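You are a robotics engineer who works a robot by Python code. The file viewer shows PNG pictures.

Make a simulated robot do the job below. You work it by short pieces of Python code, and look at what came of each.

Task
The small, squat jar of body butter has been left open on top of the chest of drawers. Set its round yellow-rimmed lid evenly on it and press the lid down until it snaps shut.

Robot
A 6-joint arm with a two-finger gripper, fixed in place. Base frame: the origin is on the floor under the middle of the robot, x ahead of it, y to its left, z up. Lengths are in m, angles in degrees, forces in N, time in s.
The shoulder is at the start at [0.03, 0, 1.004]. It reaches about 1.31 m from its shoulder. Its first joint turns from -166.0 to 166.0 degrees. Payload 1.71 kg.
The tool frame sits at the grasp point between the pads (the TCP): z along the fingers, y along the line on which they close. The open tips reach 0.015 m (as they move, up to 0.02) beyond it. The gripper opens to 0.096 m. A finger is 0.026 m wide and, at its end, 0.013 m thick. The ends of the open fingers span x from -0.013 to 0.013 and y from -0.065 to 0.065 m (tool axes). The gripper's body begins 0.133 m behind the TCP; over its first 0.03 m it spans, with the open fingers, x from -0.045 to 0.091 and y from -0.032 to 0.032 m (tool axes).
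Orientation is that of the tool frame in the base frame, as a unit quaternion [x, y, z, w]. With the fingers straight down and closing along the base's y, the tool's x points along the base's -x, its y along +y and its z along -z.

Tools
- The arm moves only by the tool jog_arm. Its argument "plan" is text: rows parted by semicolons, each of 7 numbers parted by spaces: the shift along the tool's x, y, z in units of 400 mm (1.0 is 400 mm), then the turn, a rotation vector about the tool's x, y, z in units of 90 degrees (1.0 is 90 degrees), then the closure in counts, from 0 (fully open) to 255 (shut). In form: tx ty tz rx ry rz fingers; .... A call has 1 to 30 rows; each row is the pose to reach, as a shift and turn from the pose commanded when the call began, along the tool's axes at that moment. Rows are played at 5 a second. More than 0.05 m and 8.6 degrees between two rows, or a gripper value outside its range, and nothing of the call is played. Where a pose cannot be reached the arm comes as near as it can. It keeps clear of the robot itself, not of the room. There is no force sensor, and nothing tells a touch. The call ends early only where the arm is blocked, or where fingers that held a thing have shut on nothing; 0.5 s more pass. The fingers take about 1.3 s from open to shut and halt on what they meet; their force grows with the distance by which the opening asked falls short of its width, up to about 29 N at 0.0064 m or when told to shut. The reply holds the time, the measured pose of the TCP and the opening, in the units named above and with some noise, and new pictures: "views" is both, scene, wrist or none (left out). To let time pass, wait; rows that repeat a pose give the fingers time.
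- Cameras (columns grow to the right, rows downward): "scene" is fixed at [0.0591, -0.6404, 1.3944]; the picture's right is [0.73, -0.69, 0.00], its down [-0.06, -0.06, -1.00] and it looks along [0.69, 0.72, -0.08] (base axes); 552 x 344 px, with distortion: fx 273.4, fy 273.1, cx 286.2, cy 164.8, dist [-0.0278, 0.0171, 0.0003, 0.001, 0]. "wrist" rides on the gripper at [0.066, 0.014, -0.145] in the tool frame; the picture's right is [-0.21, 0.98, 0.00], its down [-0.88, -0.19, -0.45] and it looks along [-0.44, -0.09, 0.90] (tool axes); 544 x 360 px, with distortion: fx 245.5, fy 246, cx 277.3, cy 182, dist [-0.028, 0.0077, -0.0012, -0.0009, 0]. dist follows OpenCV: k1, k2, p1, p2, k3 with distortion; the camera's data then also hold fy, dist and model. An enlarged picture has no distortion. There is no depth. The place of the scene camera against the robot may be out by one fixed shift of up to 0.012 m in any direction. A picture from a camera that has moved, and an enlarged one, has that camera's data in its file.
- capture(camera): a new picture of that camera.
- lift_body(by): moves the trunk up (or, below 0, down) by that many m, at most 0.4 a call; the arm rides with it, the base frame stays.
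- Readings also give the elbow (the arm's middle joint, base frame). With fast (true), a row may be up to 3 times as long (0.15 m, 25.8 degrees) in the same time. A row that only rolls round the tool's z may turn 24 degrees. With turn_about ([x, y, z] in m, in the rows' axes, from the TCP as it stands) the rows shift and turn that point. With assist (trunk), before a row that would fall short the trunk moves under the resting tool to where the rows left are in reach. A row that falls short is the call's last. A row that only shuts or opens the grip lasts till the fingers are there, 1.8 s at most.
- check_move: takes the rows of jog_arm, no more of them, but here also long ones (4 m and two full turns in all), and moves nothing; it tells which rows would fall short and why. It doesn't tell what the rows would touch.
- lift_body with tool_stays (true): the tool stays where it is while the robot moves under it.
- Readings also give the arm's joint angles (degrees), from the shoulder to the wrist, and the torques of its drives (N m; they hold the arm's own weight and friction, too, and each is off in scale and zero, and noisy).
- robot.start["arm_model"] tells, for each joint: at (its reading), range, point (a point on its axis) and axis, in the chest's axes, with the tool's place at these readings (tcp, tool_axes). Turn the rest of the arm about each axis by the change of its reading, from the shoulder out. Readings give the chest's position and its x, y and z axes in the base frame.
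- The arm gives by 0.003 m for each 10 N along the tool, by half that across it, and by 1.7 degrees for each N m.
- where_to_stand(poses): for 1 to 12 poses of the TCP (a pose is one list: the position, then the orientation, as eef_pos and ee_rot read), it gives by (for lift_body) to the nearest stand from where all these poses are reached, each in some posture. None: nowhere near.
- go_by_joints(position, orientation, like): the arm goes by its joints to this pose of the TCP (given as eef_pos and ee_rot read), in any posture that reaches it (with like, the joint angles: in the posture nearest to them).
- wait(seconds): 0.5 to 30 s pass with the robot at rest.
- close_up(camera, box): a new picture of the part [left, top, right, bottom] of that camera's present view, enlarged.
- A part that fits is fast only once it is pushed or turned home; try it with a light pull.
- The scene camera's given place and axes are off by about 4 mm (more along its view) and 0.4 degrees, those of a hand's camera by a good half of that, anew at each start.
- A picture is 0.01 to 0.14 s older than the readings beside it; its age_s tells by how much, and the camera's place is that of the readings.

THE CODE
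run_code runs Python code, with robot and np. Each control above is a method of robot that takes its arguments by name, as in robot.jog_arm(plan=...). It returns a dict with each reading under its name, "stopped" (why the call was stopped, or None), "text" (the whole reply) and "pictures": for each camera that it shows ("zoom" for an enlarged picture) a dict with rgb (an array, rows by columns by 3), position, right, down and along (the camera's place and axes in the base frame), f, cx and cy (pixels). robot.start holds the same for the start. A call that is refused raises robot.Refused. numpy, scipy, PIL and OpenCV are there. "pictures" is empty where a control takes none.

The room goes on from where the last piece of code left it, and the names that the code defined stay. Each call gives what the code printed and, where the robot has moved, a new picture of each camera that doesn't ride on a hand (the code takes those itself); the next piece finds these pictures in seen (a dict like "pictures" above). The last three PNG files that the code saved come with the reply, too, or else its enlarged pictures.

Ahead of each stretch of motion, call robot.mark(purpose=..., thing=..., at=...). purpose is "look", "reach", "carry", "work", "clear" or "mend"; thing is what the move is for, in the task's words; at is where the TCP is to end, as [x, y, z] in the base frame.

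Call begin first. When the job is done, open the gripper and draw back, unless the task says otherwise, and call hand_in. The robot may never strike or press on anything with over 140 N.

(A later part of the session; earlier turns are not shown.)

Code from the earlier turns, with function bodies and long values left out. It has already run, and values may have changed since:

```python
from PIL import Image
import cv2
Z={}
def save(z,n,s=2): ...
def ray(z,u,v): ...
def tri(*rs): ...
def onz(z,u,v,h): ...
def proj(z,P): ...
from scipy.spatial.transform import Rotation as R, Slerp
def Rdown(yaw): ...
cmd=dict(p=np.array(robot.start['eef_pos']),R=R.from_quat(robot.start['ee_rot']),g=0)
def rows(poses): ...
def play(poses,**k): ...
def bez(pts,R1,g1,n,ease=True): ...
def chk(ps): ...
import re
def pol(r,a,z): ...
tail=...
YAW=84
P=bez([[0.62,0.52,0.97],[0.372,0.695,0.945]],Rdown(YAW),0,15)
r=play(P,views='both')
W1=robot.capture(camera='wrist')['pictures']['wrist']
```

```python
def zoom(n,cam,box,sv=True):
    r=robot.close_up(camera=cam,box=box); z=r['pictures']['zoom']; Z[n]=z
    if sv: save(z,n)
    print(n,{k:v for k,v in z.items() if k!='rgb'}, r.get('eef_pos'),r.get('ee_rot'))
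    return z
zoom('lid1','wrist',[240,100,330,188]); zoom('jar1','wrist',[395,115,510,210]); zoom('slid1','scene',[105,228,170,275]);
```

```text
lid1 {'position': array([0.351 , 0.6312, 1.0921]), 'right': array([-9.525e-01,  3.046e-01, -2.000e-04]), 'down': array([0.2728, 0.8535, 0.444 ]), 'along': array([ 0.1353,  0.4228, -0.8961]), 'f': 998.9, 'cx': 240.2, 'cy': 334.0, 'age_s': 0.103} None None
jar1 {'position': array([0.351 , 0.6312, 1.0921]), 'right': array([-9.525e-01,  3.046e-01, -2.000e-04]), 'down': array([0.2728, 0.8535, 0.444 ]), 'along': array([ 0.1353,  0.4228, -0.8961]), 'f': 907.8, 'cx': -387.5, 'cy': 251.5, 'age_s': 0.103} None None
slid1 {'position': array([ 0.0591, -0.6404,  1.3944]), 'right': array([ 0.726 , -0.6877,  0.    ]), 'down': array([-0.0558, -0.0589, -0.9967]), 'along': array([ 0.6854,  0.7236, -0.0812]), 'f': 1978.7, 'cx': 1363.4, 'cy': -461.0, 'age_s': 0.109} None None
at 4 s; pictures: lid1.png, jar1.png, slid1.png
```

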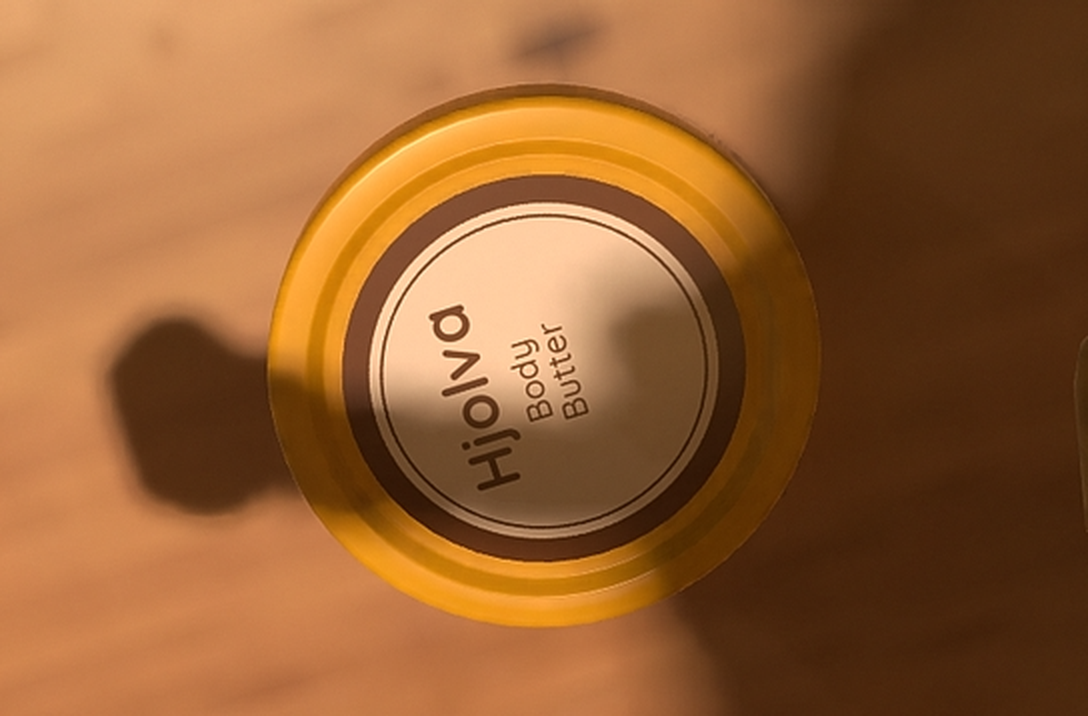

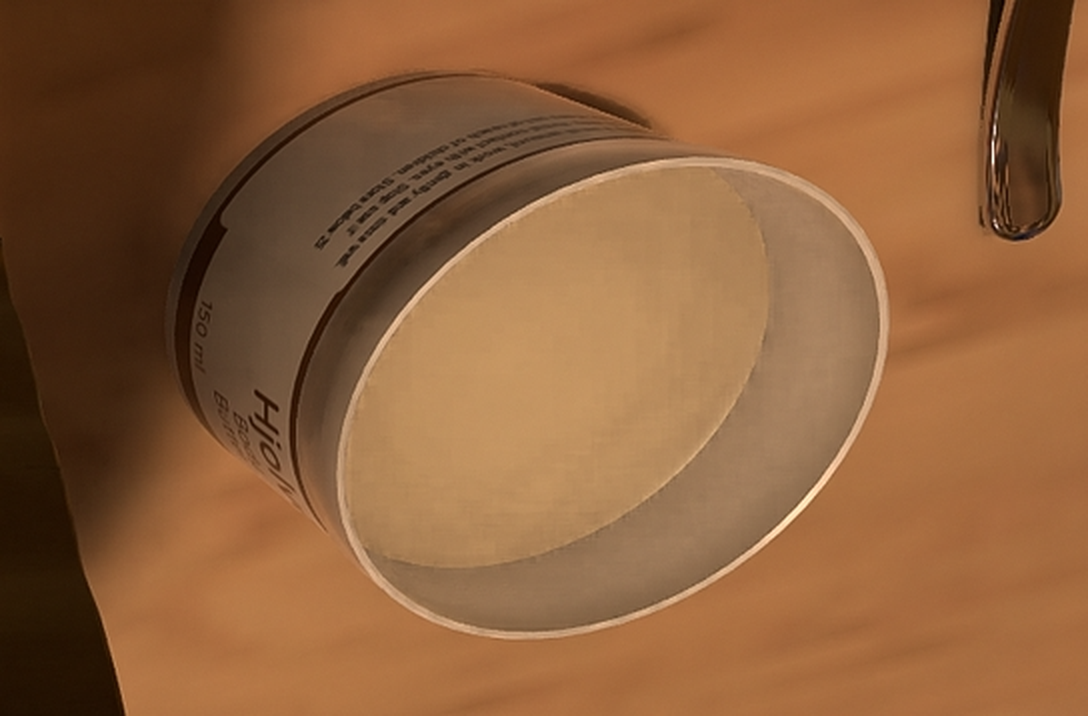

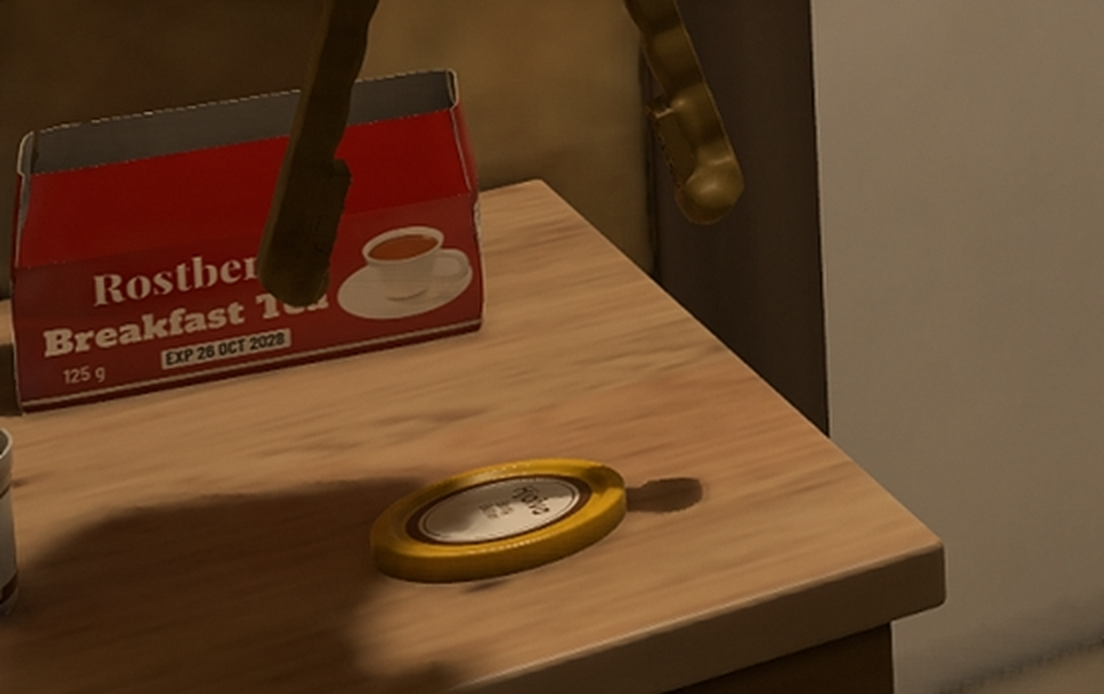

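```python
from scipy.optimize import least_squares
from scipy.ndimage import map_coordinates, gaussian_filter
def circ(c,r,th): return np.c_[c[0]+r*np.cos(th),c[1]+r*np.sin(th),np.full(len(th),c[2])]
def fitc(z,uv,h):
    Q=np.array([onz(z,u,v,h) for u,v in uv])[:,:2]
    f=lambda x:np.linalg.norm(Q-x[:2],axis=1)-x[2]
    s=least_squares(f,[*Q.mean(0),0.03],loss='soft_l1',f_scale=0.0001)
    return s.x,np.median(abs(f(s.x)))
def edges(z,c,r,sign,w=4,th=None,chan=None,mode='grad'):
    if th is None: th=np.linspace(0,2*np.pi,120,endpoint=False)
    I=z['rgb'].astype(float); I=I.mean(2) if chan is None else chan(I)
    I=gaussian_filter(I,0.6)
    a=proj(z,circ(c,r,th)); t=proj(z,circ(c,r,th+1e-3))-a; t/=np.linalg.norm(t,axis=1)[:,None]
    n=np.c_[t[:,1],-t[:,0]]; o=proj(z,circ(c,r*1.01,th))-a; n*=np.sign((n*o).sum(1))[:,None]
    s=np.arange(-w,w+.01,0.1); out=[]
    for p,m in zip(a,n):
        q=p+s[:,None]*m
        if q.min()<1 or q[:,0].max()>I.shape[1]-2 or q[:,1].max()>I.shape[0]-2: continue
        v=map_coordinates(I,[q[:,1],q[:,0]],order=3,prefilter=False)
        g=sign*np.gradient(v) if mode=='grad' else sign*v
        if sign==0: g=abs(np.gradient(v))
        k=g.argmax()
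        if 0<k<len(s)-1: out.append(q[k])
    return np.array(out)
def refine(z,uv2,h,sign,**k):
    x,_=fitc(z,np.array(uv2)/2,h)
    for w in (4,2.5):
        E=edges(z,[x[0],x[1],h],x[2],sign,w=w,**k); x,e=fitc(z,E,h)
    return E
def draw(z,n,sets,s=2):
    im=cv2.resize(z['rgb'],None,fx=s,fy=s,interpolation=cv2.INTER_CUBIC)
    for E,col in zip(sets,[(0,255,0),(0,128,255),(255,0,255),(255,0,0),(0,255,255)]):
        for u,v in E: cv2.circle(im,(int(round((u+.5)*s-.5)),int(round((v+.5)*s-.5))),1,col,-1)
    Image.fromarray(im).save(n+'.png')
E={}
E['lid1']=refine(Z['lid1'],[(342,370),(745,360),(545,174),(545,562)],0.851,+1)
E['lid']=refine(Z['lid'],[(394,345),(707,280),(630,254),(470,371)],0.851,+1,chan=lambda I:I[...,0]+I[...,1]-2*I[...,2])
E['jar1']=refine(Z['jar1'],[(341,480),(884,320),(700,161),(530,635)],0.889,+1,mode='ridge')
E['jar']=refine(Z['jar'],[(290,285),(724,190),(620,161),(380,312)],0.889,+1,mode='ridge')
for h in (0.845,0.85,0.855,0.86):
    print(h,fitc(Z['lid1'],E['lid1'],h),fitc(Z['lid'],E['lid'],h))
for h in (0.88,0.885,0.89,0.895):
    print(h,fitc(Z['jar1'],E['jar1'],h),fitc(Z['jar'],E['jar'],h))
draw(Z['lid'],'a',[E['lid']]);draw(Z['jar'],'b',[E['jar']])
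T=np.array(r['eef_pos']);RR=R.from_quat(r['ee_rot'])
draw(Z['slid1'],'c',[proj(Z['slid1'],[T+RR.apply([dx,s*y,0.015]) for s in(-1,1) for y in np.linspace(.048,.065,8) for dx in np.linspace(-.013,.013,8)])])
print(tri(ray(W1,308/2,154/2),ray(Z['wc'],645/2,272/2)))
```

```text
0.845 (array([0.36787729, 0.71029693, 0.02594315]), np.float64(2.493456032727319e-05)) (array([0.37845092, 0.71568779, 0.02544878]), np.float64(0.00010396210975038497))
0.85 (array([0.36753579, 0.70869642, 0.0254182 ]), np.float64(2.443174457499031e-05)) (array([0.3755446 , 0.70334613, 0.0252171 ]), np.float64(0.00010305146960609343))
0.855 (array([0.36719429, 0.70709592, 0.02489325]), np.float64(2.392874933646906e-05)) (array([0.37263828, 0.69100448, 0.02498541]), np.float64(0.00010214120924559138))
0.86 (array([0.36685278, 0.70549541, 0.0243683 ]), np.float64(2.3425656044377338e-05)) (array([0.36973196, 0.67866283, 0.02475373]), np.float64(0.00010123138559184341))
0.88 (array([0.21188794, 0.7725886 , 0.03266435]), np.float64(5.621878870955277e-05)) (array([0.23155288, 0.79048346, 0.03159192]), np.float64(0.00013368631442638168))
0.885 (array([0.21516736, 0.76925547, 0.03189443]), np.float64(5.486129511626109e-05)) (array([0.22987659, 0.77657535, 0.03128483]), np.float64(0.0001324292597779629))
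0.89 (array([0.21844677, 0.76592234, 0.0311245 ]), np.float64(5.350507024536044e-05)) (array([0.22820031, 0.76266725, 0.03097774]), np.float64(0.0001311717832187323))
0.895 (array([0.22172619, 0.76258921, 0.03035458]), np.float64(5.2150202178680855e-05)) (array([0.22652402, 0.74875914, 0.03067065]), np.float64(0.0001299137774296126))
(array([0.4669212 , 0.60816751, 0.83947113]), [np.float64(0.0003443985556546453), np.float64(0.000344398555654745)])
at 4 s; pictures: a.png, b.png, c.png
```

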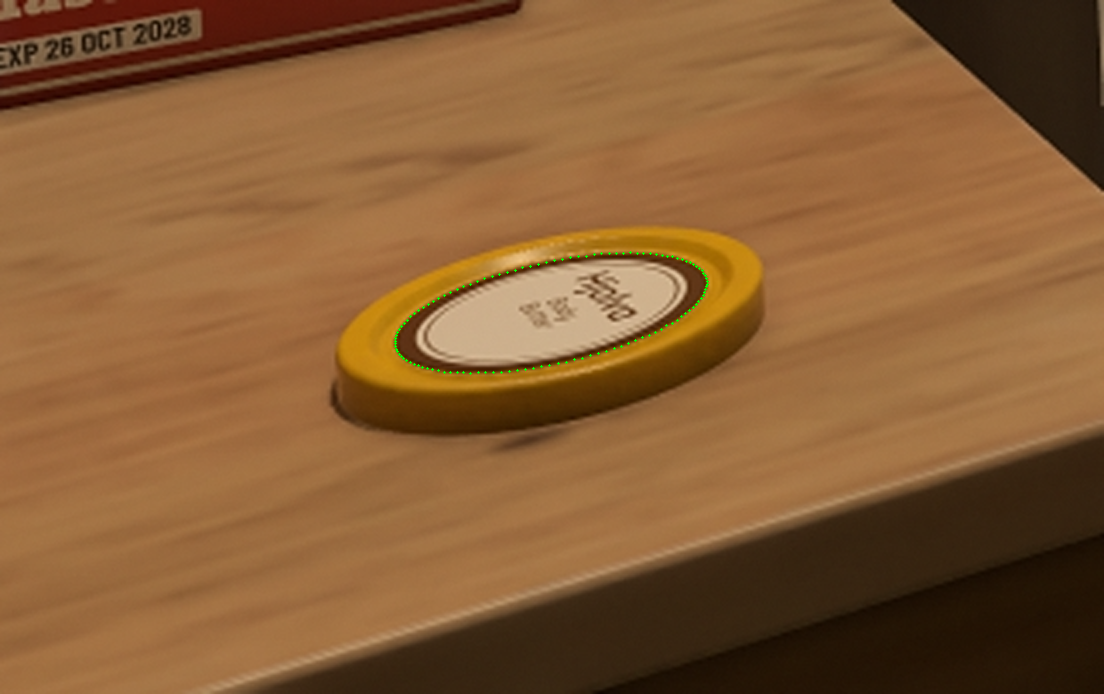

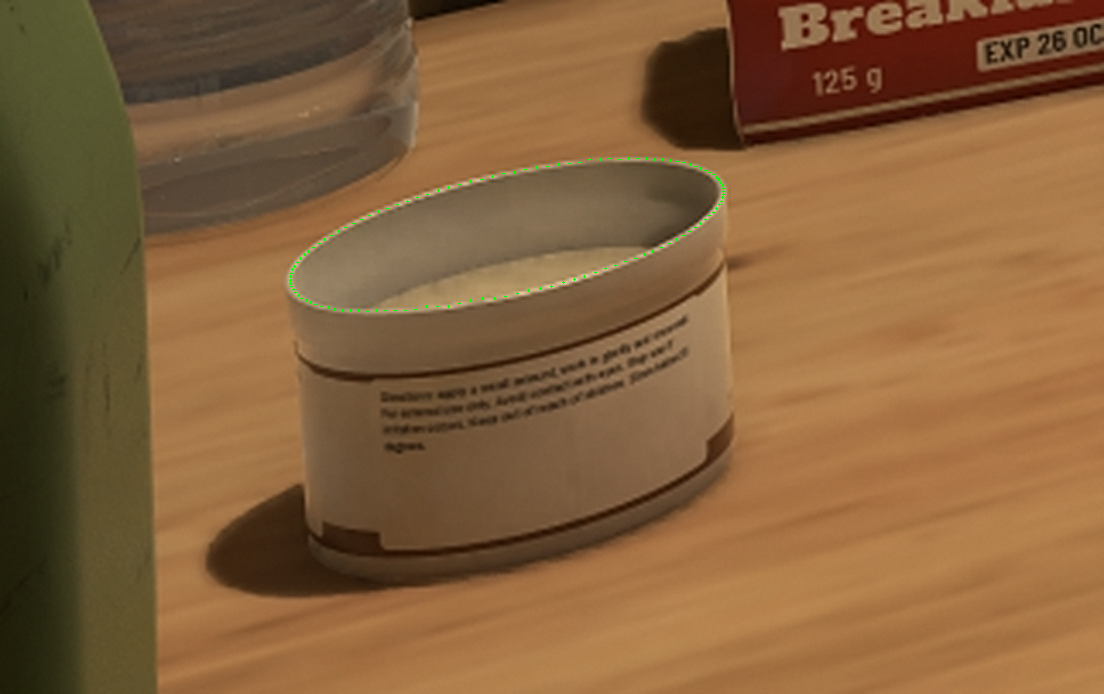

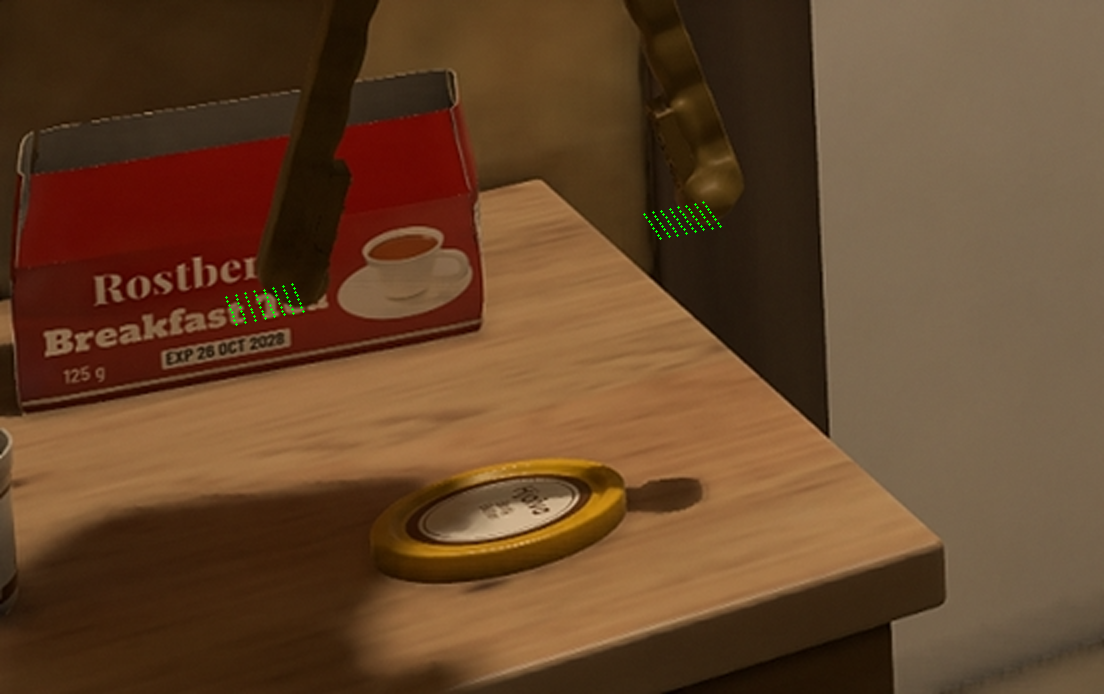

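```python
def sync(r): cmd['p']=np.array(r['eef_pos'],float)
sync(r)
robot.mark(purpose='reach',thing='yellow-rimmed lid',at=[0.3677,0.7088,0.872])
r=play(bez([[0.3677,0.7088,0.91],[0.3677,0.7088,0.872]],Rdown(YAW),28,6),views='both')
r2=r
W2=robot.capture(camera='wrist')['pictures']['wrist']; save(W2,'w2')
zoom('lid2','wrist',[215,115,345,235]); zoom('slid2','scene',[116,245,152,275]);
```

```text
time: 6.0
eef_pos: [0.3651, 0.7073, 0.8715]
ee_rot: [-0.67, 0.742, 0.001, -0.001]
opening: 0.0865
joint angles: [-65.7, 37.5, 0.0, 126.0, -0.7, 89.7, -18.4]
joint torques: [-1.43, -33.97, 1.06, -15.0, -0.25, -0.26, 0.04]
elbow: [0.1541, 0.2782, 1.4007]
joints allow a turn about the tool's z of: [190.0, -150.0]
trunk travel left (down, up): [-0.171, 0.219]
chest position: [0.0164, -0.0002, 1.0039]
chest axes: [[0.9999, -0.0001, -0.0155], [0.0001, 1.0, -0.0001], [0.0155, 0.0001, 0.9999]]
lid2 {'position': array([0.3459, 0.6433, 1.0146]), 'right': array([-0.9517,  0.3071,  0.0036]), 'down': array([0.2767, 0.8522, 0.4442]), 'along': array([ 0.1333,  0.4238, -0.896 ]), 'f': 731.7, 'cx': 263.6, 'cy': 199.9, 'age_s': 0.112} None None
slid2 {'position': array([ 0.0591, -0.6404,  1.3944]), 'right': array([ 0.726 , -0.6877,  0.    ]), 'down': array([-0.0558, -0.0589, -0.9967]), 'along': array([ 0.6854,  0.7236, -0.0812]), 'f': 3099.2, 'cx': 2019.9, 'cy': -917.3, 'age_s': 0.117} None None
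at 6 s; pictures: scene, w2.png, lid2.png, slid2.png
```

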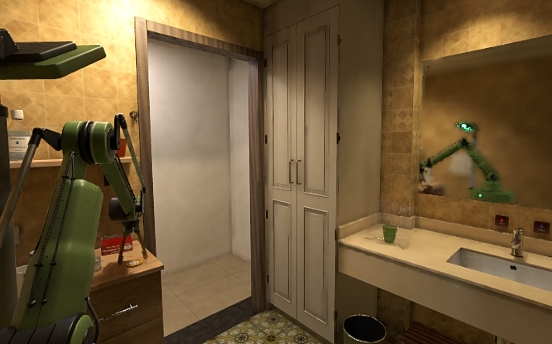

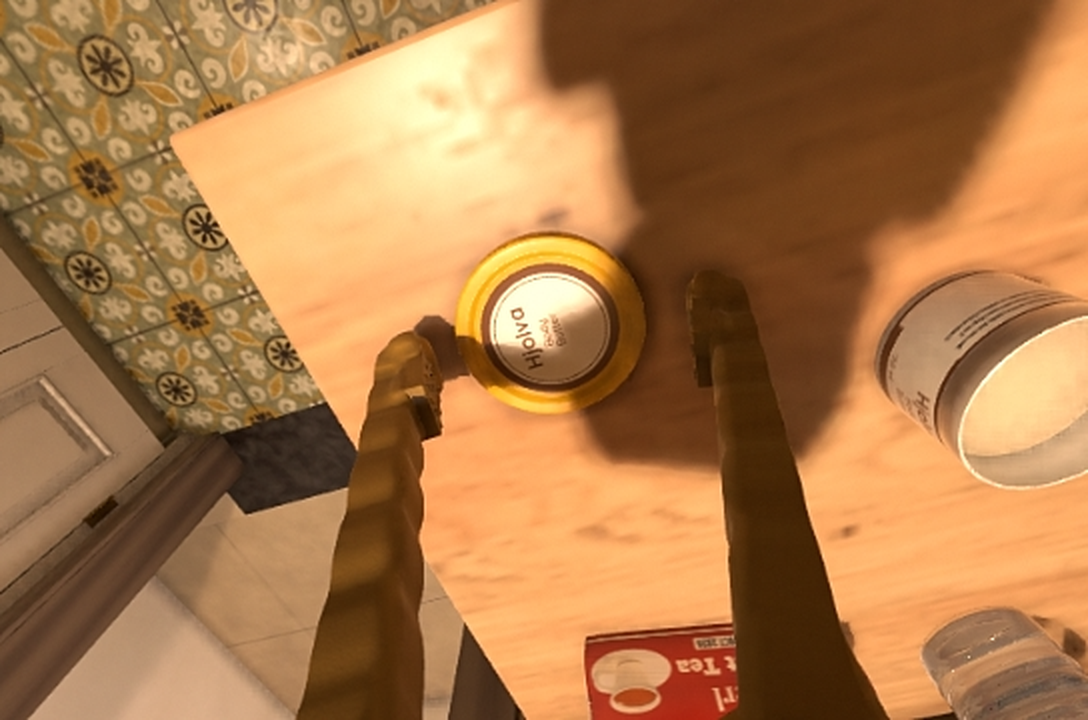

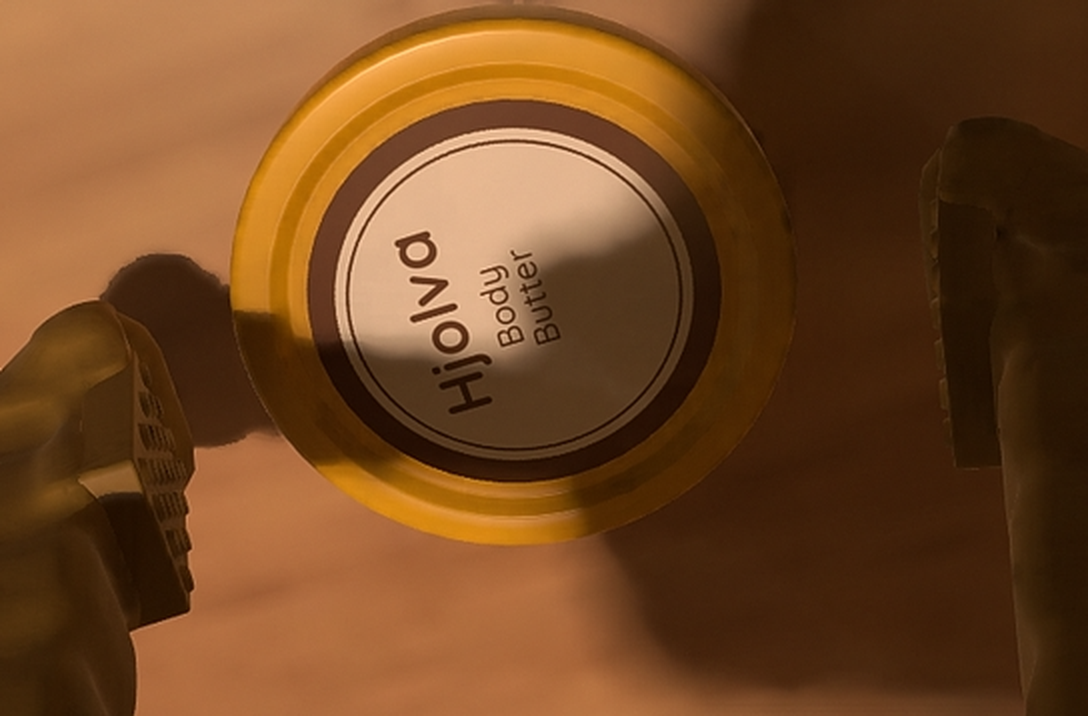

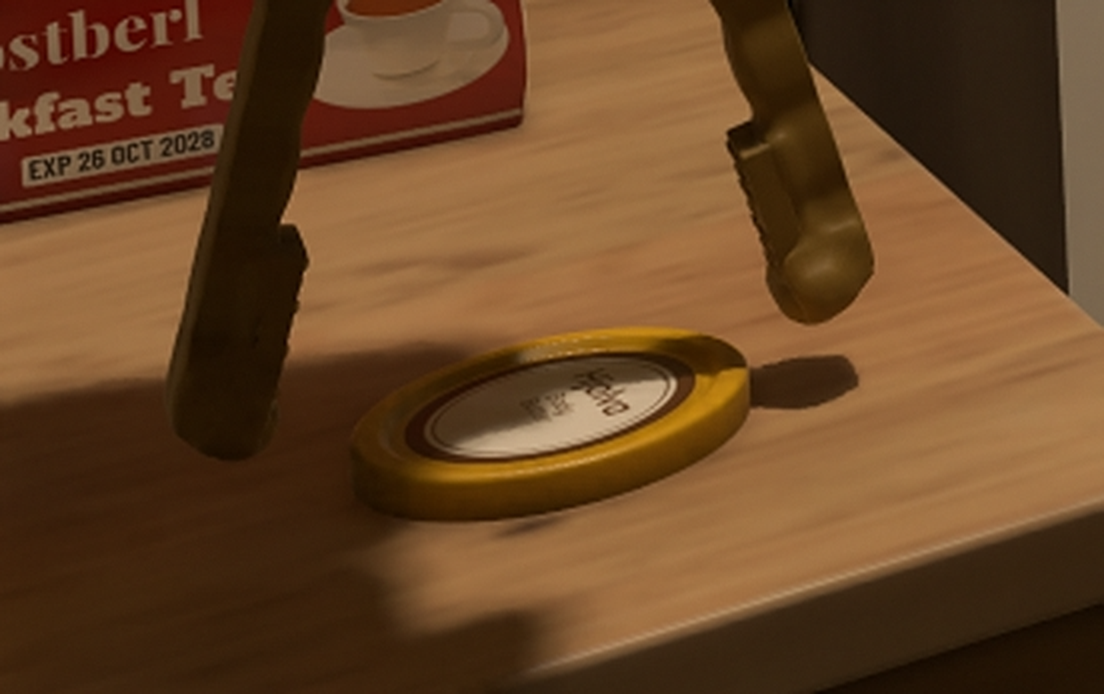

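```python
for i in range(3):
    c=robot.capture(camera='wrist'); print(c['text'],c['pictures']['wrist']['position'],c['pictures']['wrist']['right'])
E['lid2']=refine(Z['lid2'],[(307,295),(721,280),(515,99),(520,482)],0.848,+1)
for h in (0.844,0.846,0.848,0.85,0.852):
    print(h,fitc(Z['lid1'],E['lid1'],h)[0].round(5),fitc(Z['lid2'],E['lid2'],h)[0].round(5))
print(tri(ray(W1,308/2,154/2),ray(W2,170/2,137/2)))
# lid outer
print(fitc(Z['lid2'],np.array([(231,290),(796,270),(520,546),(320,468),(700,478)])/2,0.848))
# thickness from scene
for h in (0.84,0.842,0.848,0.849): print(h,fitc(Z['lid'],np.array([(345,415),(380,429),(440,434),(550,422),(650,394),(730,355),(762,318)])/2,h))
T=np.array(r['eef_pos']);RR=R.from_quat(r['ee_rot'])
draw(Z['slid2'],'c',[proj(Z['slid2'],[T+[0.0085,0,0]+RR.apply([dx,s*y,0.016]) for s in(-1,1) for y in np.linspace(.043,.060,4) for dx in np.linspace(-.013,.013,8)])])
draw(Z['lid2'],'d',[proj(Z['lid2'],[T+RR.apply([dx,s*y,0.010]) for s in(-1,1) for y in np.linspace(.043,.060,4) for dx in np.linspace(-.013,.013,8)])])
```

```text
taken [0.3459 0.6433 1.0146] [-0.9517  0.3071  0.0036]
taken [0.3459 0.6433 1.0146] [-0.9517  0.3071  0.0036]
taken [0.3459 0.6433 1.0146] [-0.9517  0.3071  0.0036]
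0.844 [0.36795 0.71062 0.02605] [0.36873 0.71038 0.02602]
0.846 [0.36781 0.70998 0.02584] [0.36846 0.70959 0.02572]
0.848 [0.36767 0.70934 0.02563] [0.36819 0.70881 0.02541]
0.85 [0.36754 0.7087  0.02542] [0.36792 0.70802 0.02511]
0.852 [0.3674  0.70806 0.02521] [0.36765 0.70723 0.0248 ]
(array([0.46919394, 0.60786226, 0.83523206]), [np.float64(5.354193118826796e-05), np.float64(5.3541931188384235e-05)])
(array([0.36815332, 0.70896315, 0.03463311]), np.float64(4.7826089957382634e-05))
0.84 (array([0.37683443, 0.71159866, 0.03551886]), np.float64(9.464233955483459e-05))
0.842 (array([0.3756883 , 0.7067212 , 0.03539072]), np.float64(9.439668296901821e-05))
0.848 (array([0.37224989, 0.69208883, 0.03500634]), np.float64(9.365841223794857e-05))
0.849 (array([0.37167682, 0.68965011, 0.03494227]), np.float64(9.353435960020307e-05))
at 6 s; pictures: c.png, d.png
```

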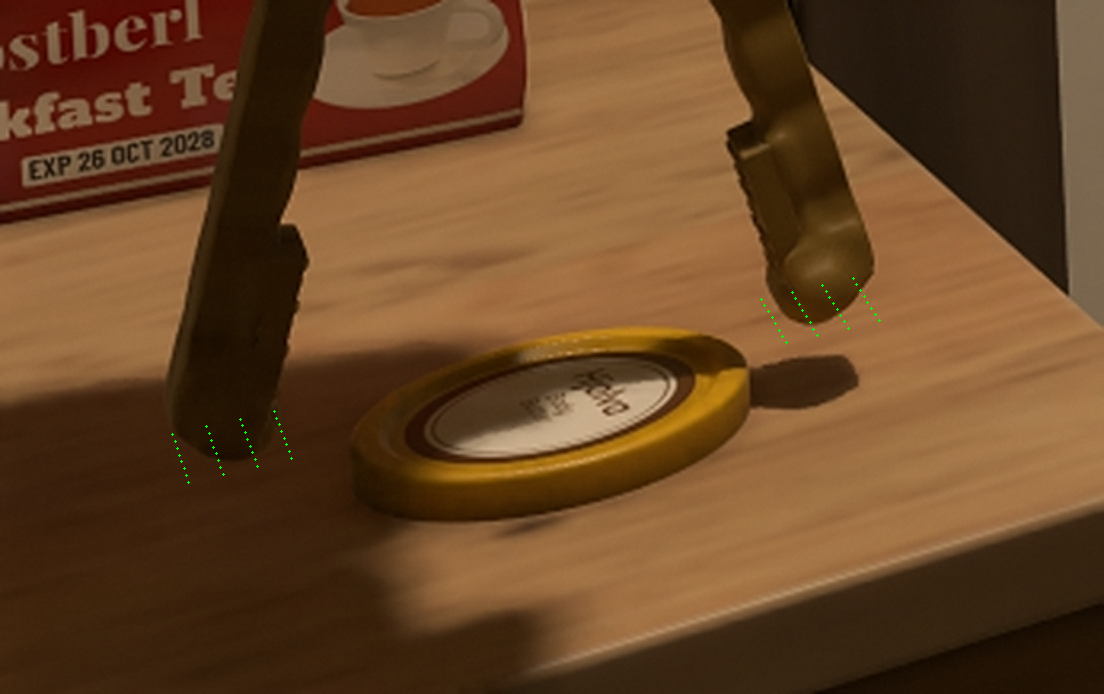

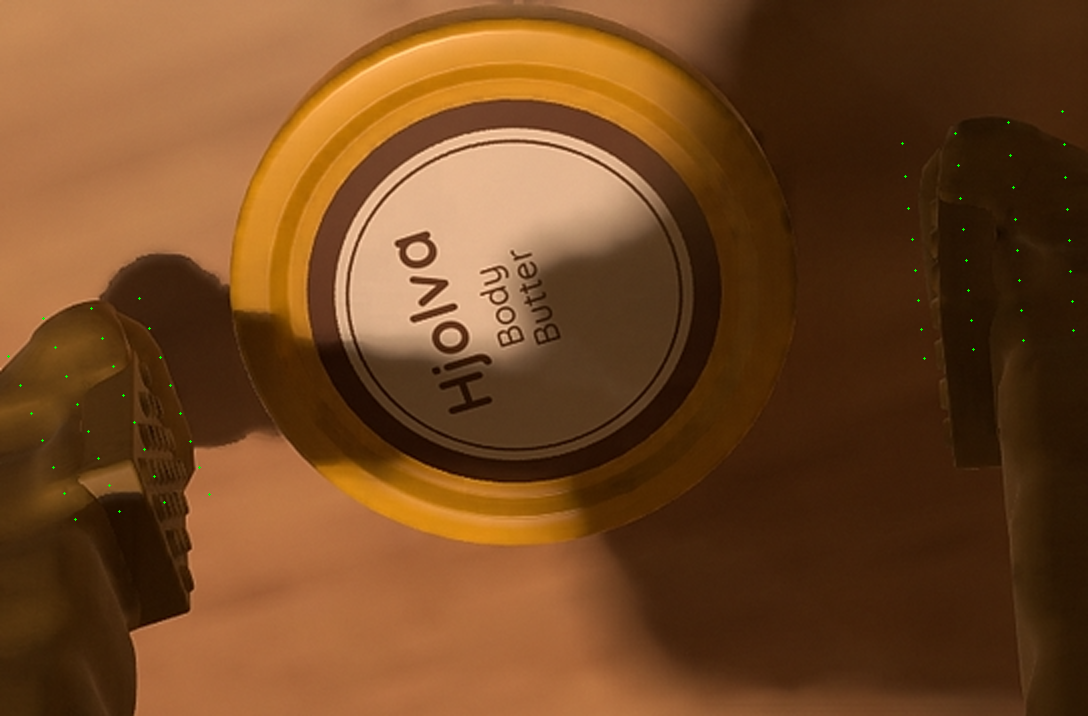

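```python
sync(r)
G=cmd['p']+[0.0036,0.0012,-0.0135]
robot.mark(purpose='reach',thing='yellow-rimmed lid',at=list(G))
P=bez([cmd['p']+[0.0036,0.0012,-0.005],G],Rdown(YAW),40,3)+[(G,Rdown(YAW),110)]
r=play(P,views='both'); r3=r
zoom('lid3','wrist',[200,115,360,235]); zoom('slid3','scene',[116,245,152,275]);
```

```text
time: 7.5
eef_pos: [0.3705, 0.7107, 0.8583]
ee_rot: [-0.67, 0.743, -0.001, 0.003]
opening: 0.0716
joint angles: [-65.6, 38.6, 0.0, 127.1, -1.1, 89.5, -18.5]
joint torques: [-1.65, -34.54, 1.41, -14.76, -0.34, -0.32, 0.02]
elbow: [0.1612, 0.2843, 1.3932]
joints allow a turn about the tool's z of: [190.0, -150.0]
trunk travel left (down, up): [-0.171, 0.219]
chest position: [0.0164, -0.0002, 1.0038]
chest axes: [[0.9999, -0.0001, -0.0156], [0.0001, 1.0, -0.0001], [0.0156, 0.0001, 0.9999]]
lid3 {'position': array([0.3487, 0.6445, 1.0027]), 'right': array([-0.9524,  0.3051, -0.0041]), 'down': array([0.2713, 0.8529, 0.446 ]), 'along': array([ 0.1395,  0.4237, -0.895 ]), 'f': 731.1, 'cx': 263.5, 'cy': 199.8, 'age_s': 0.113} None None
slid3 {'position': array([ 0.0591, -0.6404,  1.3944]), 'right': array([ 0.726 , -0.6877,  0.    ]), 'down': array([-0.0558, -0.0589, -0.9967]), 'along': array([ 0.6854,  0.7236, -0.0812]), 'f': 3099.2, 'cx': 2019.9, 'cy': -917.3, 'age_s': 0.118} None None
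at 8 s; pictures: scene, lid3.png, slid3.png
```

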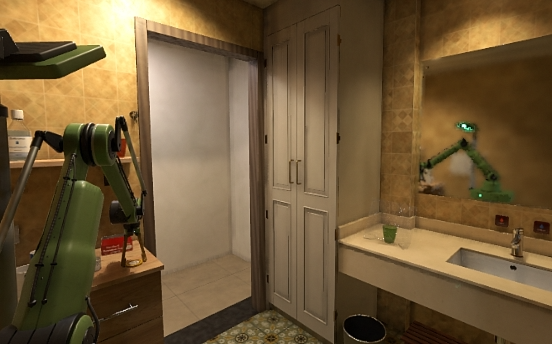

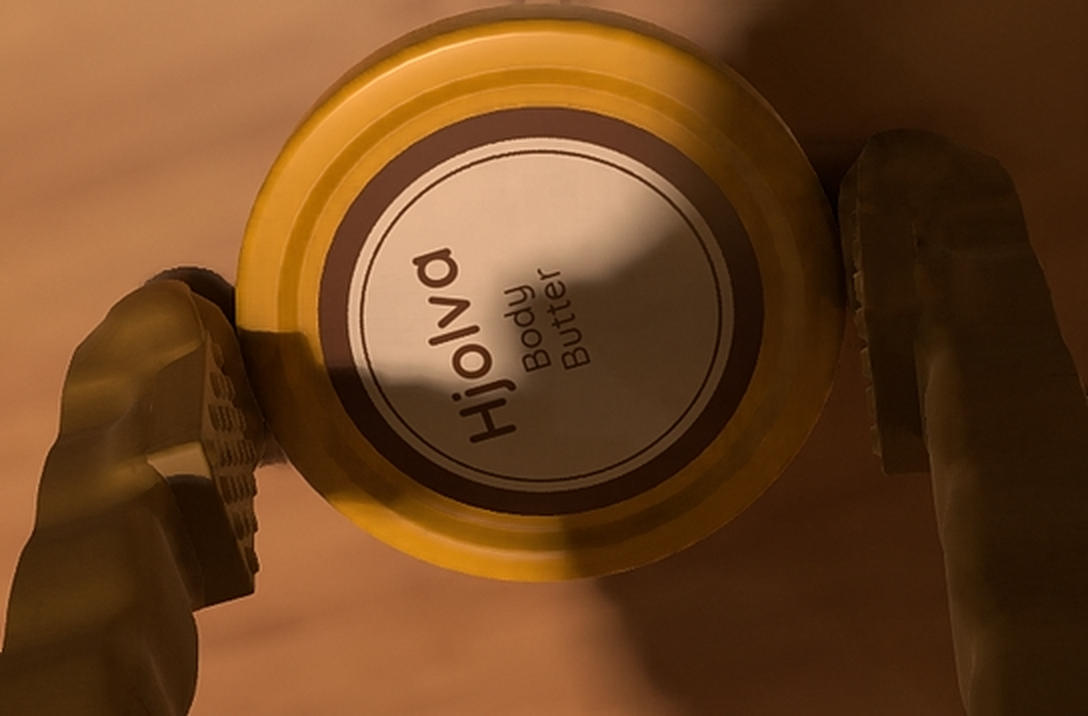

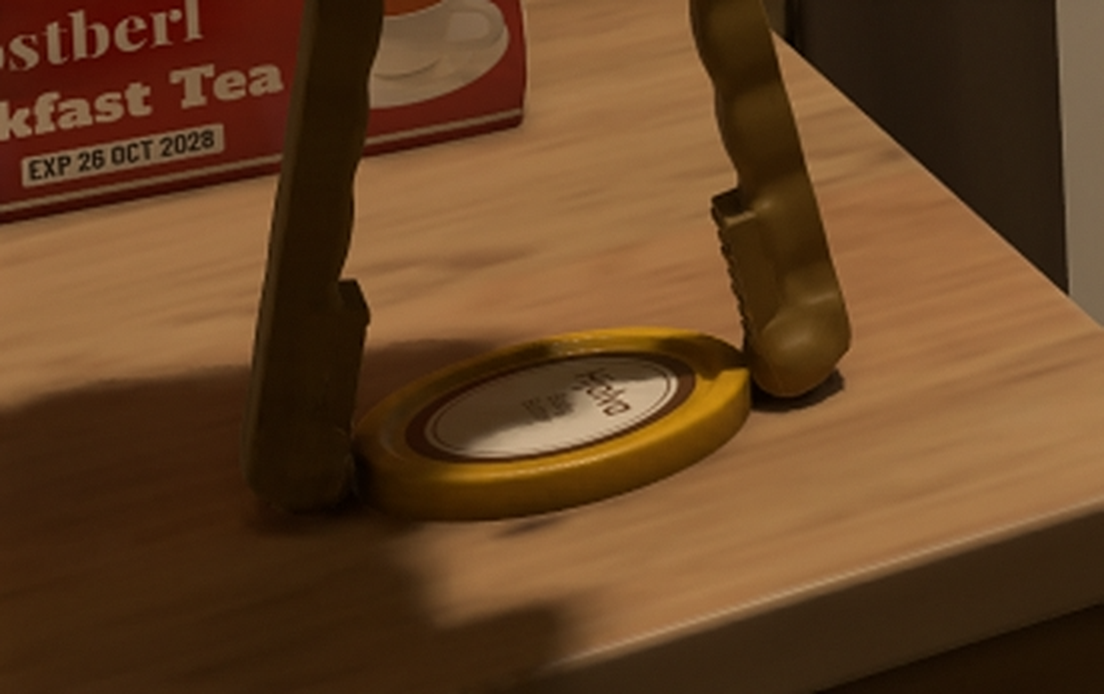

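```python
zoom('ta','scene',[136,254,150,266]); zoom('tb','scene',[118,258,132,270]);
E['lid3']=refine(Z['lid3'],[(319,315),(765,300),(540,107),(545,516)],0.848,+1)
for h in (0.844,0.846,0.848,0.85): print(h,fitc(Z['lid3'],E['lid3'],h))
zoom('lid3b','wrist',[200,115,360,235]);
```

```text
ta {'position': array([ 0.0591, -0.6404,  1.3944]), 'right': array([ 0.726 , -0.6877,  0.    ]), 'down': array([-0.0558, -0.0589, -0.9967]), 'along': array([ 0.6854,  0.7236, -0.0812]), 'f': 4155.2, 'cx': 2474.9, 'cy': -1288.3, 'age_s': 0.118} None None
tb {'position': array([ 0.0591, -0.6404,  1.3944]), 'right': array([ 0.726 , -0.6877,  0.    ]), 'down': array([-0.0558, -0.0589, -0.9967]), 'along': array([ 0.6854,  0.7236, -0.0812]), 'f': 4155.2, 'cx': 2753.5, 'cy': -1351.2, 'age_s': 0.118} None None
0.844 (array([0.36895011, 0.71059851, 0.02627361]), np.float64(2.6808247138980848e-05))
0.846 (array([0.36869492, 0.70976549, 0.0259425 ]), np.float64(2.647305691013367e-05))
0.848 (array([0.36843973, 0.70893246, 0.02561139]), np.float64(2.6125774080816913e-05))
0.85 (array([0.36818453, 0.70809945, 0.02528028]), np.float64(2.5778639096415285e-05))
lid3b {'position': array([0.3487, 0.6445, 1.0027]), 'right': array([-0.9524,  0.3051, -0.0041]), 'down': array([0.2713, 0.8529, 0.446 ]), 'along': array([ 0.1395,  0.4237, -0.895 ]), 'f': 731.1, 'cx': 263.5, 'cy': 199.8, 'age_s': 0.113} None None
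at 8 s; pictures: ta.png, tb.png, lid3b.png
```

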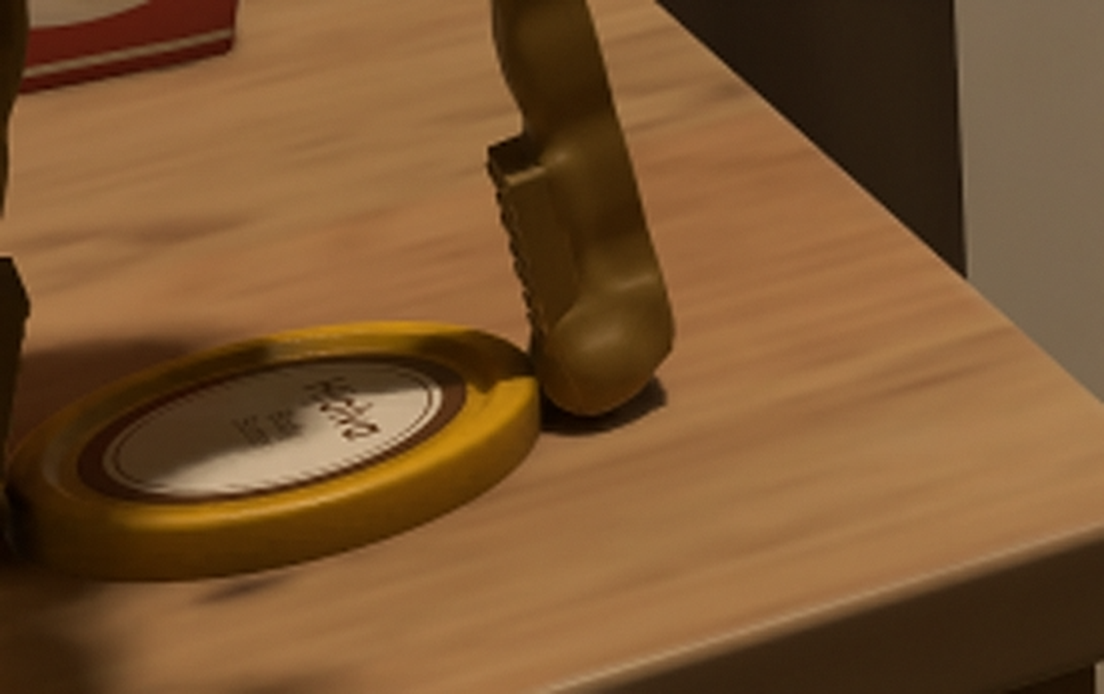

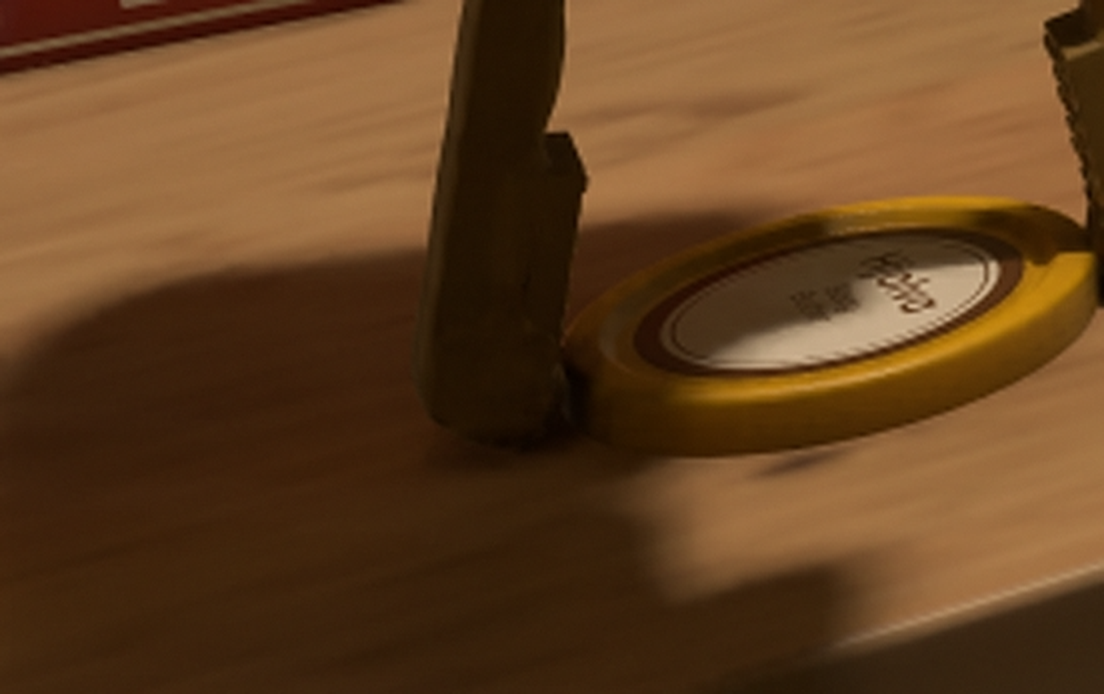

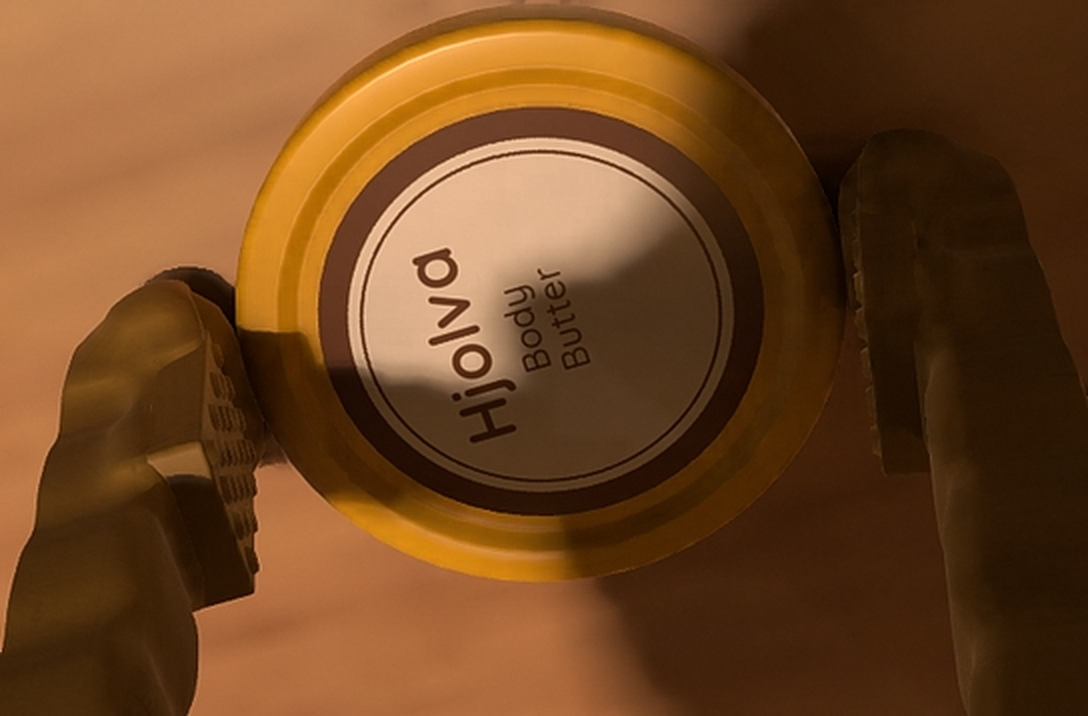

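```python
cmd['p']=np.array([0.3695,0.709,0.858])
robot.mark(purpose='carry',thing='yellow-rimmed lid',at=[0.219,0.767,0.93])
P=bez([[0.3695,0.709,0.90],[0.365,0.712,0.945],[0.305,0.742,0.95]],Rdown(YAW),110,8)
r=play(P,views='both'); r4=r
W4=robot.capture(camera='wrist')['pictures']['wrist']; save(W4,'w4')
zoom('lid4','wrist',[200,115,360,235]);
u,v=proj(W4,[0.218,0.767,0.87])[0]
zoom('jar4','wrist',[int(u-65),int(v-55),int(u+65),int(v+55)]);
```

```text
time: 9.6
eef_pos: [0.3062, 0.7409, 0.9495]
ee_rot: [-0.67, 0.742, 0.001, 0.002]
opening: 0.0705
joint angles: [-70.8, 33.4, 0.0, 117.7, -0.9, 89.4, -13.3]
joint torques: [-1.63, -33.06, 1.08, -16.43, -0.27, -0.2, -0.03]
elbow: [0.1212, 0.2554, 1.4203]
joints allow a turn about the tool's z of: [180.0, -150.0]
trunk travel left (down, up): [-0.171, 0.219]
chest position: [0.0165, -0.0002, 1.0038]
chest axes: [[0.9999, -0.0001, -0.0156], [0.0001, 1.0, -0.0001], [0.0156, 0.0001, 0.9999]]
lid4 {'position': array([0.2848, 0.6749, 1.0938]), 'right': array([-0.9521,  0.3059,  0.001 ]), 'down': array([0.2736, 0.8501, 0.4499]), 'along': array([ 0.1369,  0.4286, -0.893 ]), 'f': 731.1, 'cx': 263.5, 'cy': 199.8, 'age_s': 0.13} None None
jar4 {'position': array([0.2848, 0.6749, 1.0938]), 'right': array([-0.9521,  0.3059,  0.001 ]), 'down': array([0.2736, 0.8501, 0.4499]), 'along': array([ 0.1369,  0.4286, -0.893 ]), 'f': 790.3, 'cx': -43.5, 'cy': 322.0, 'age_s': 0.13} None None
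at 10 s; pictures: scene, w4.png, lid4.png, jar4.png
```

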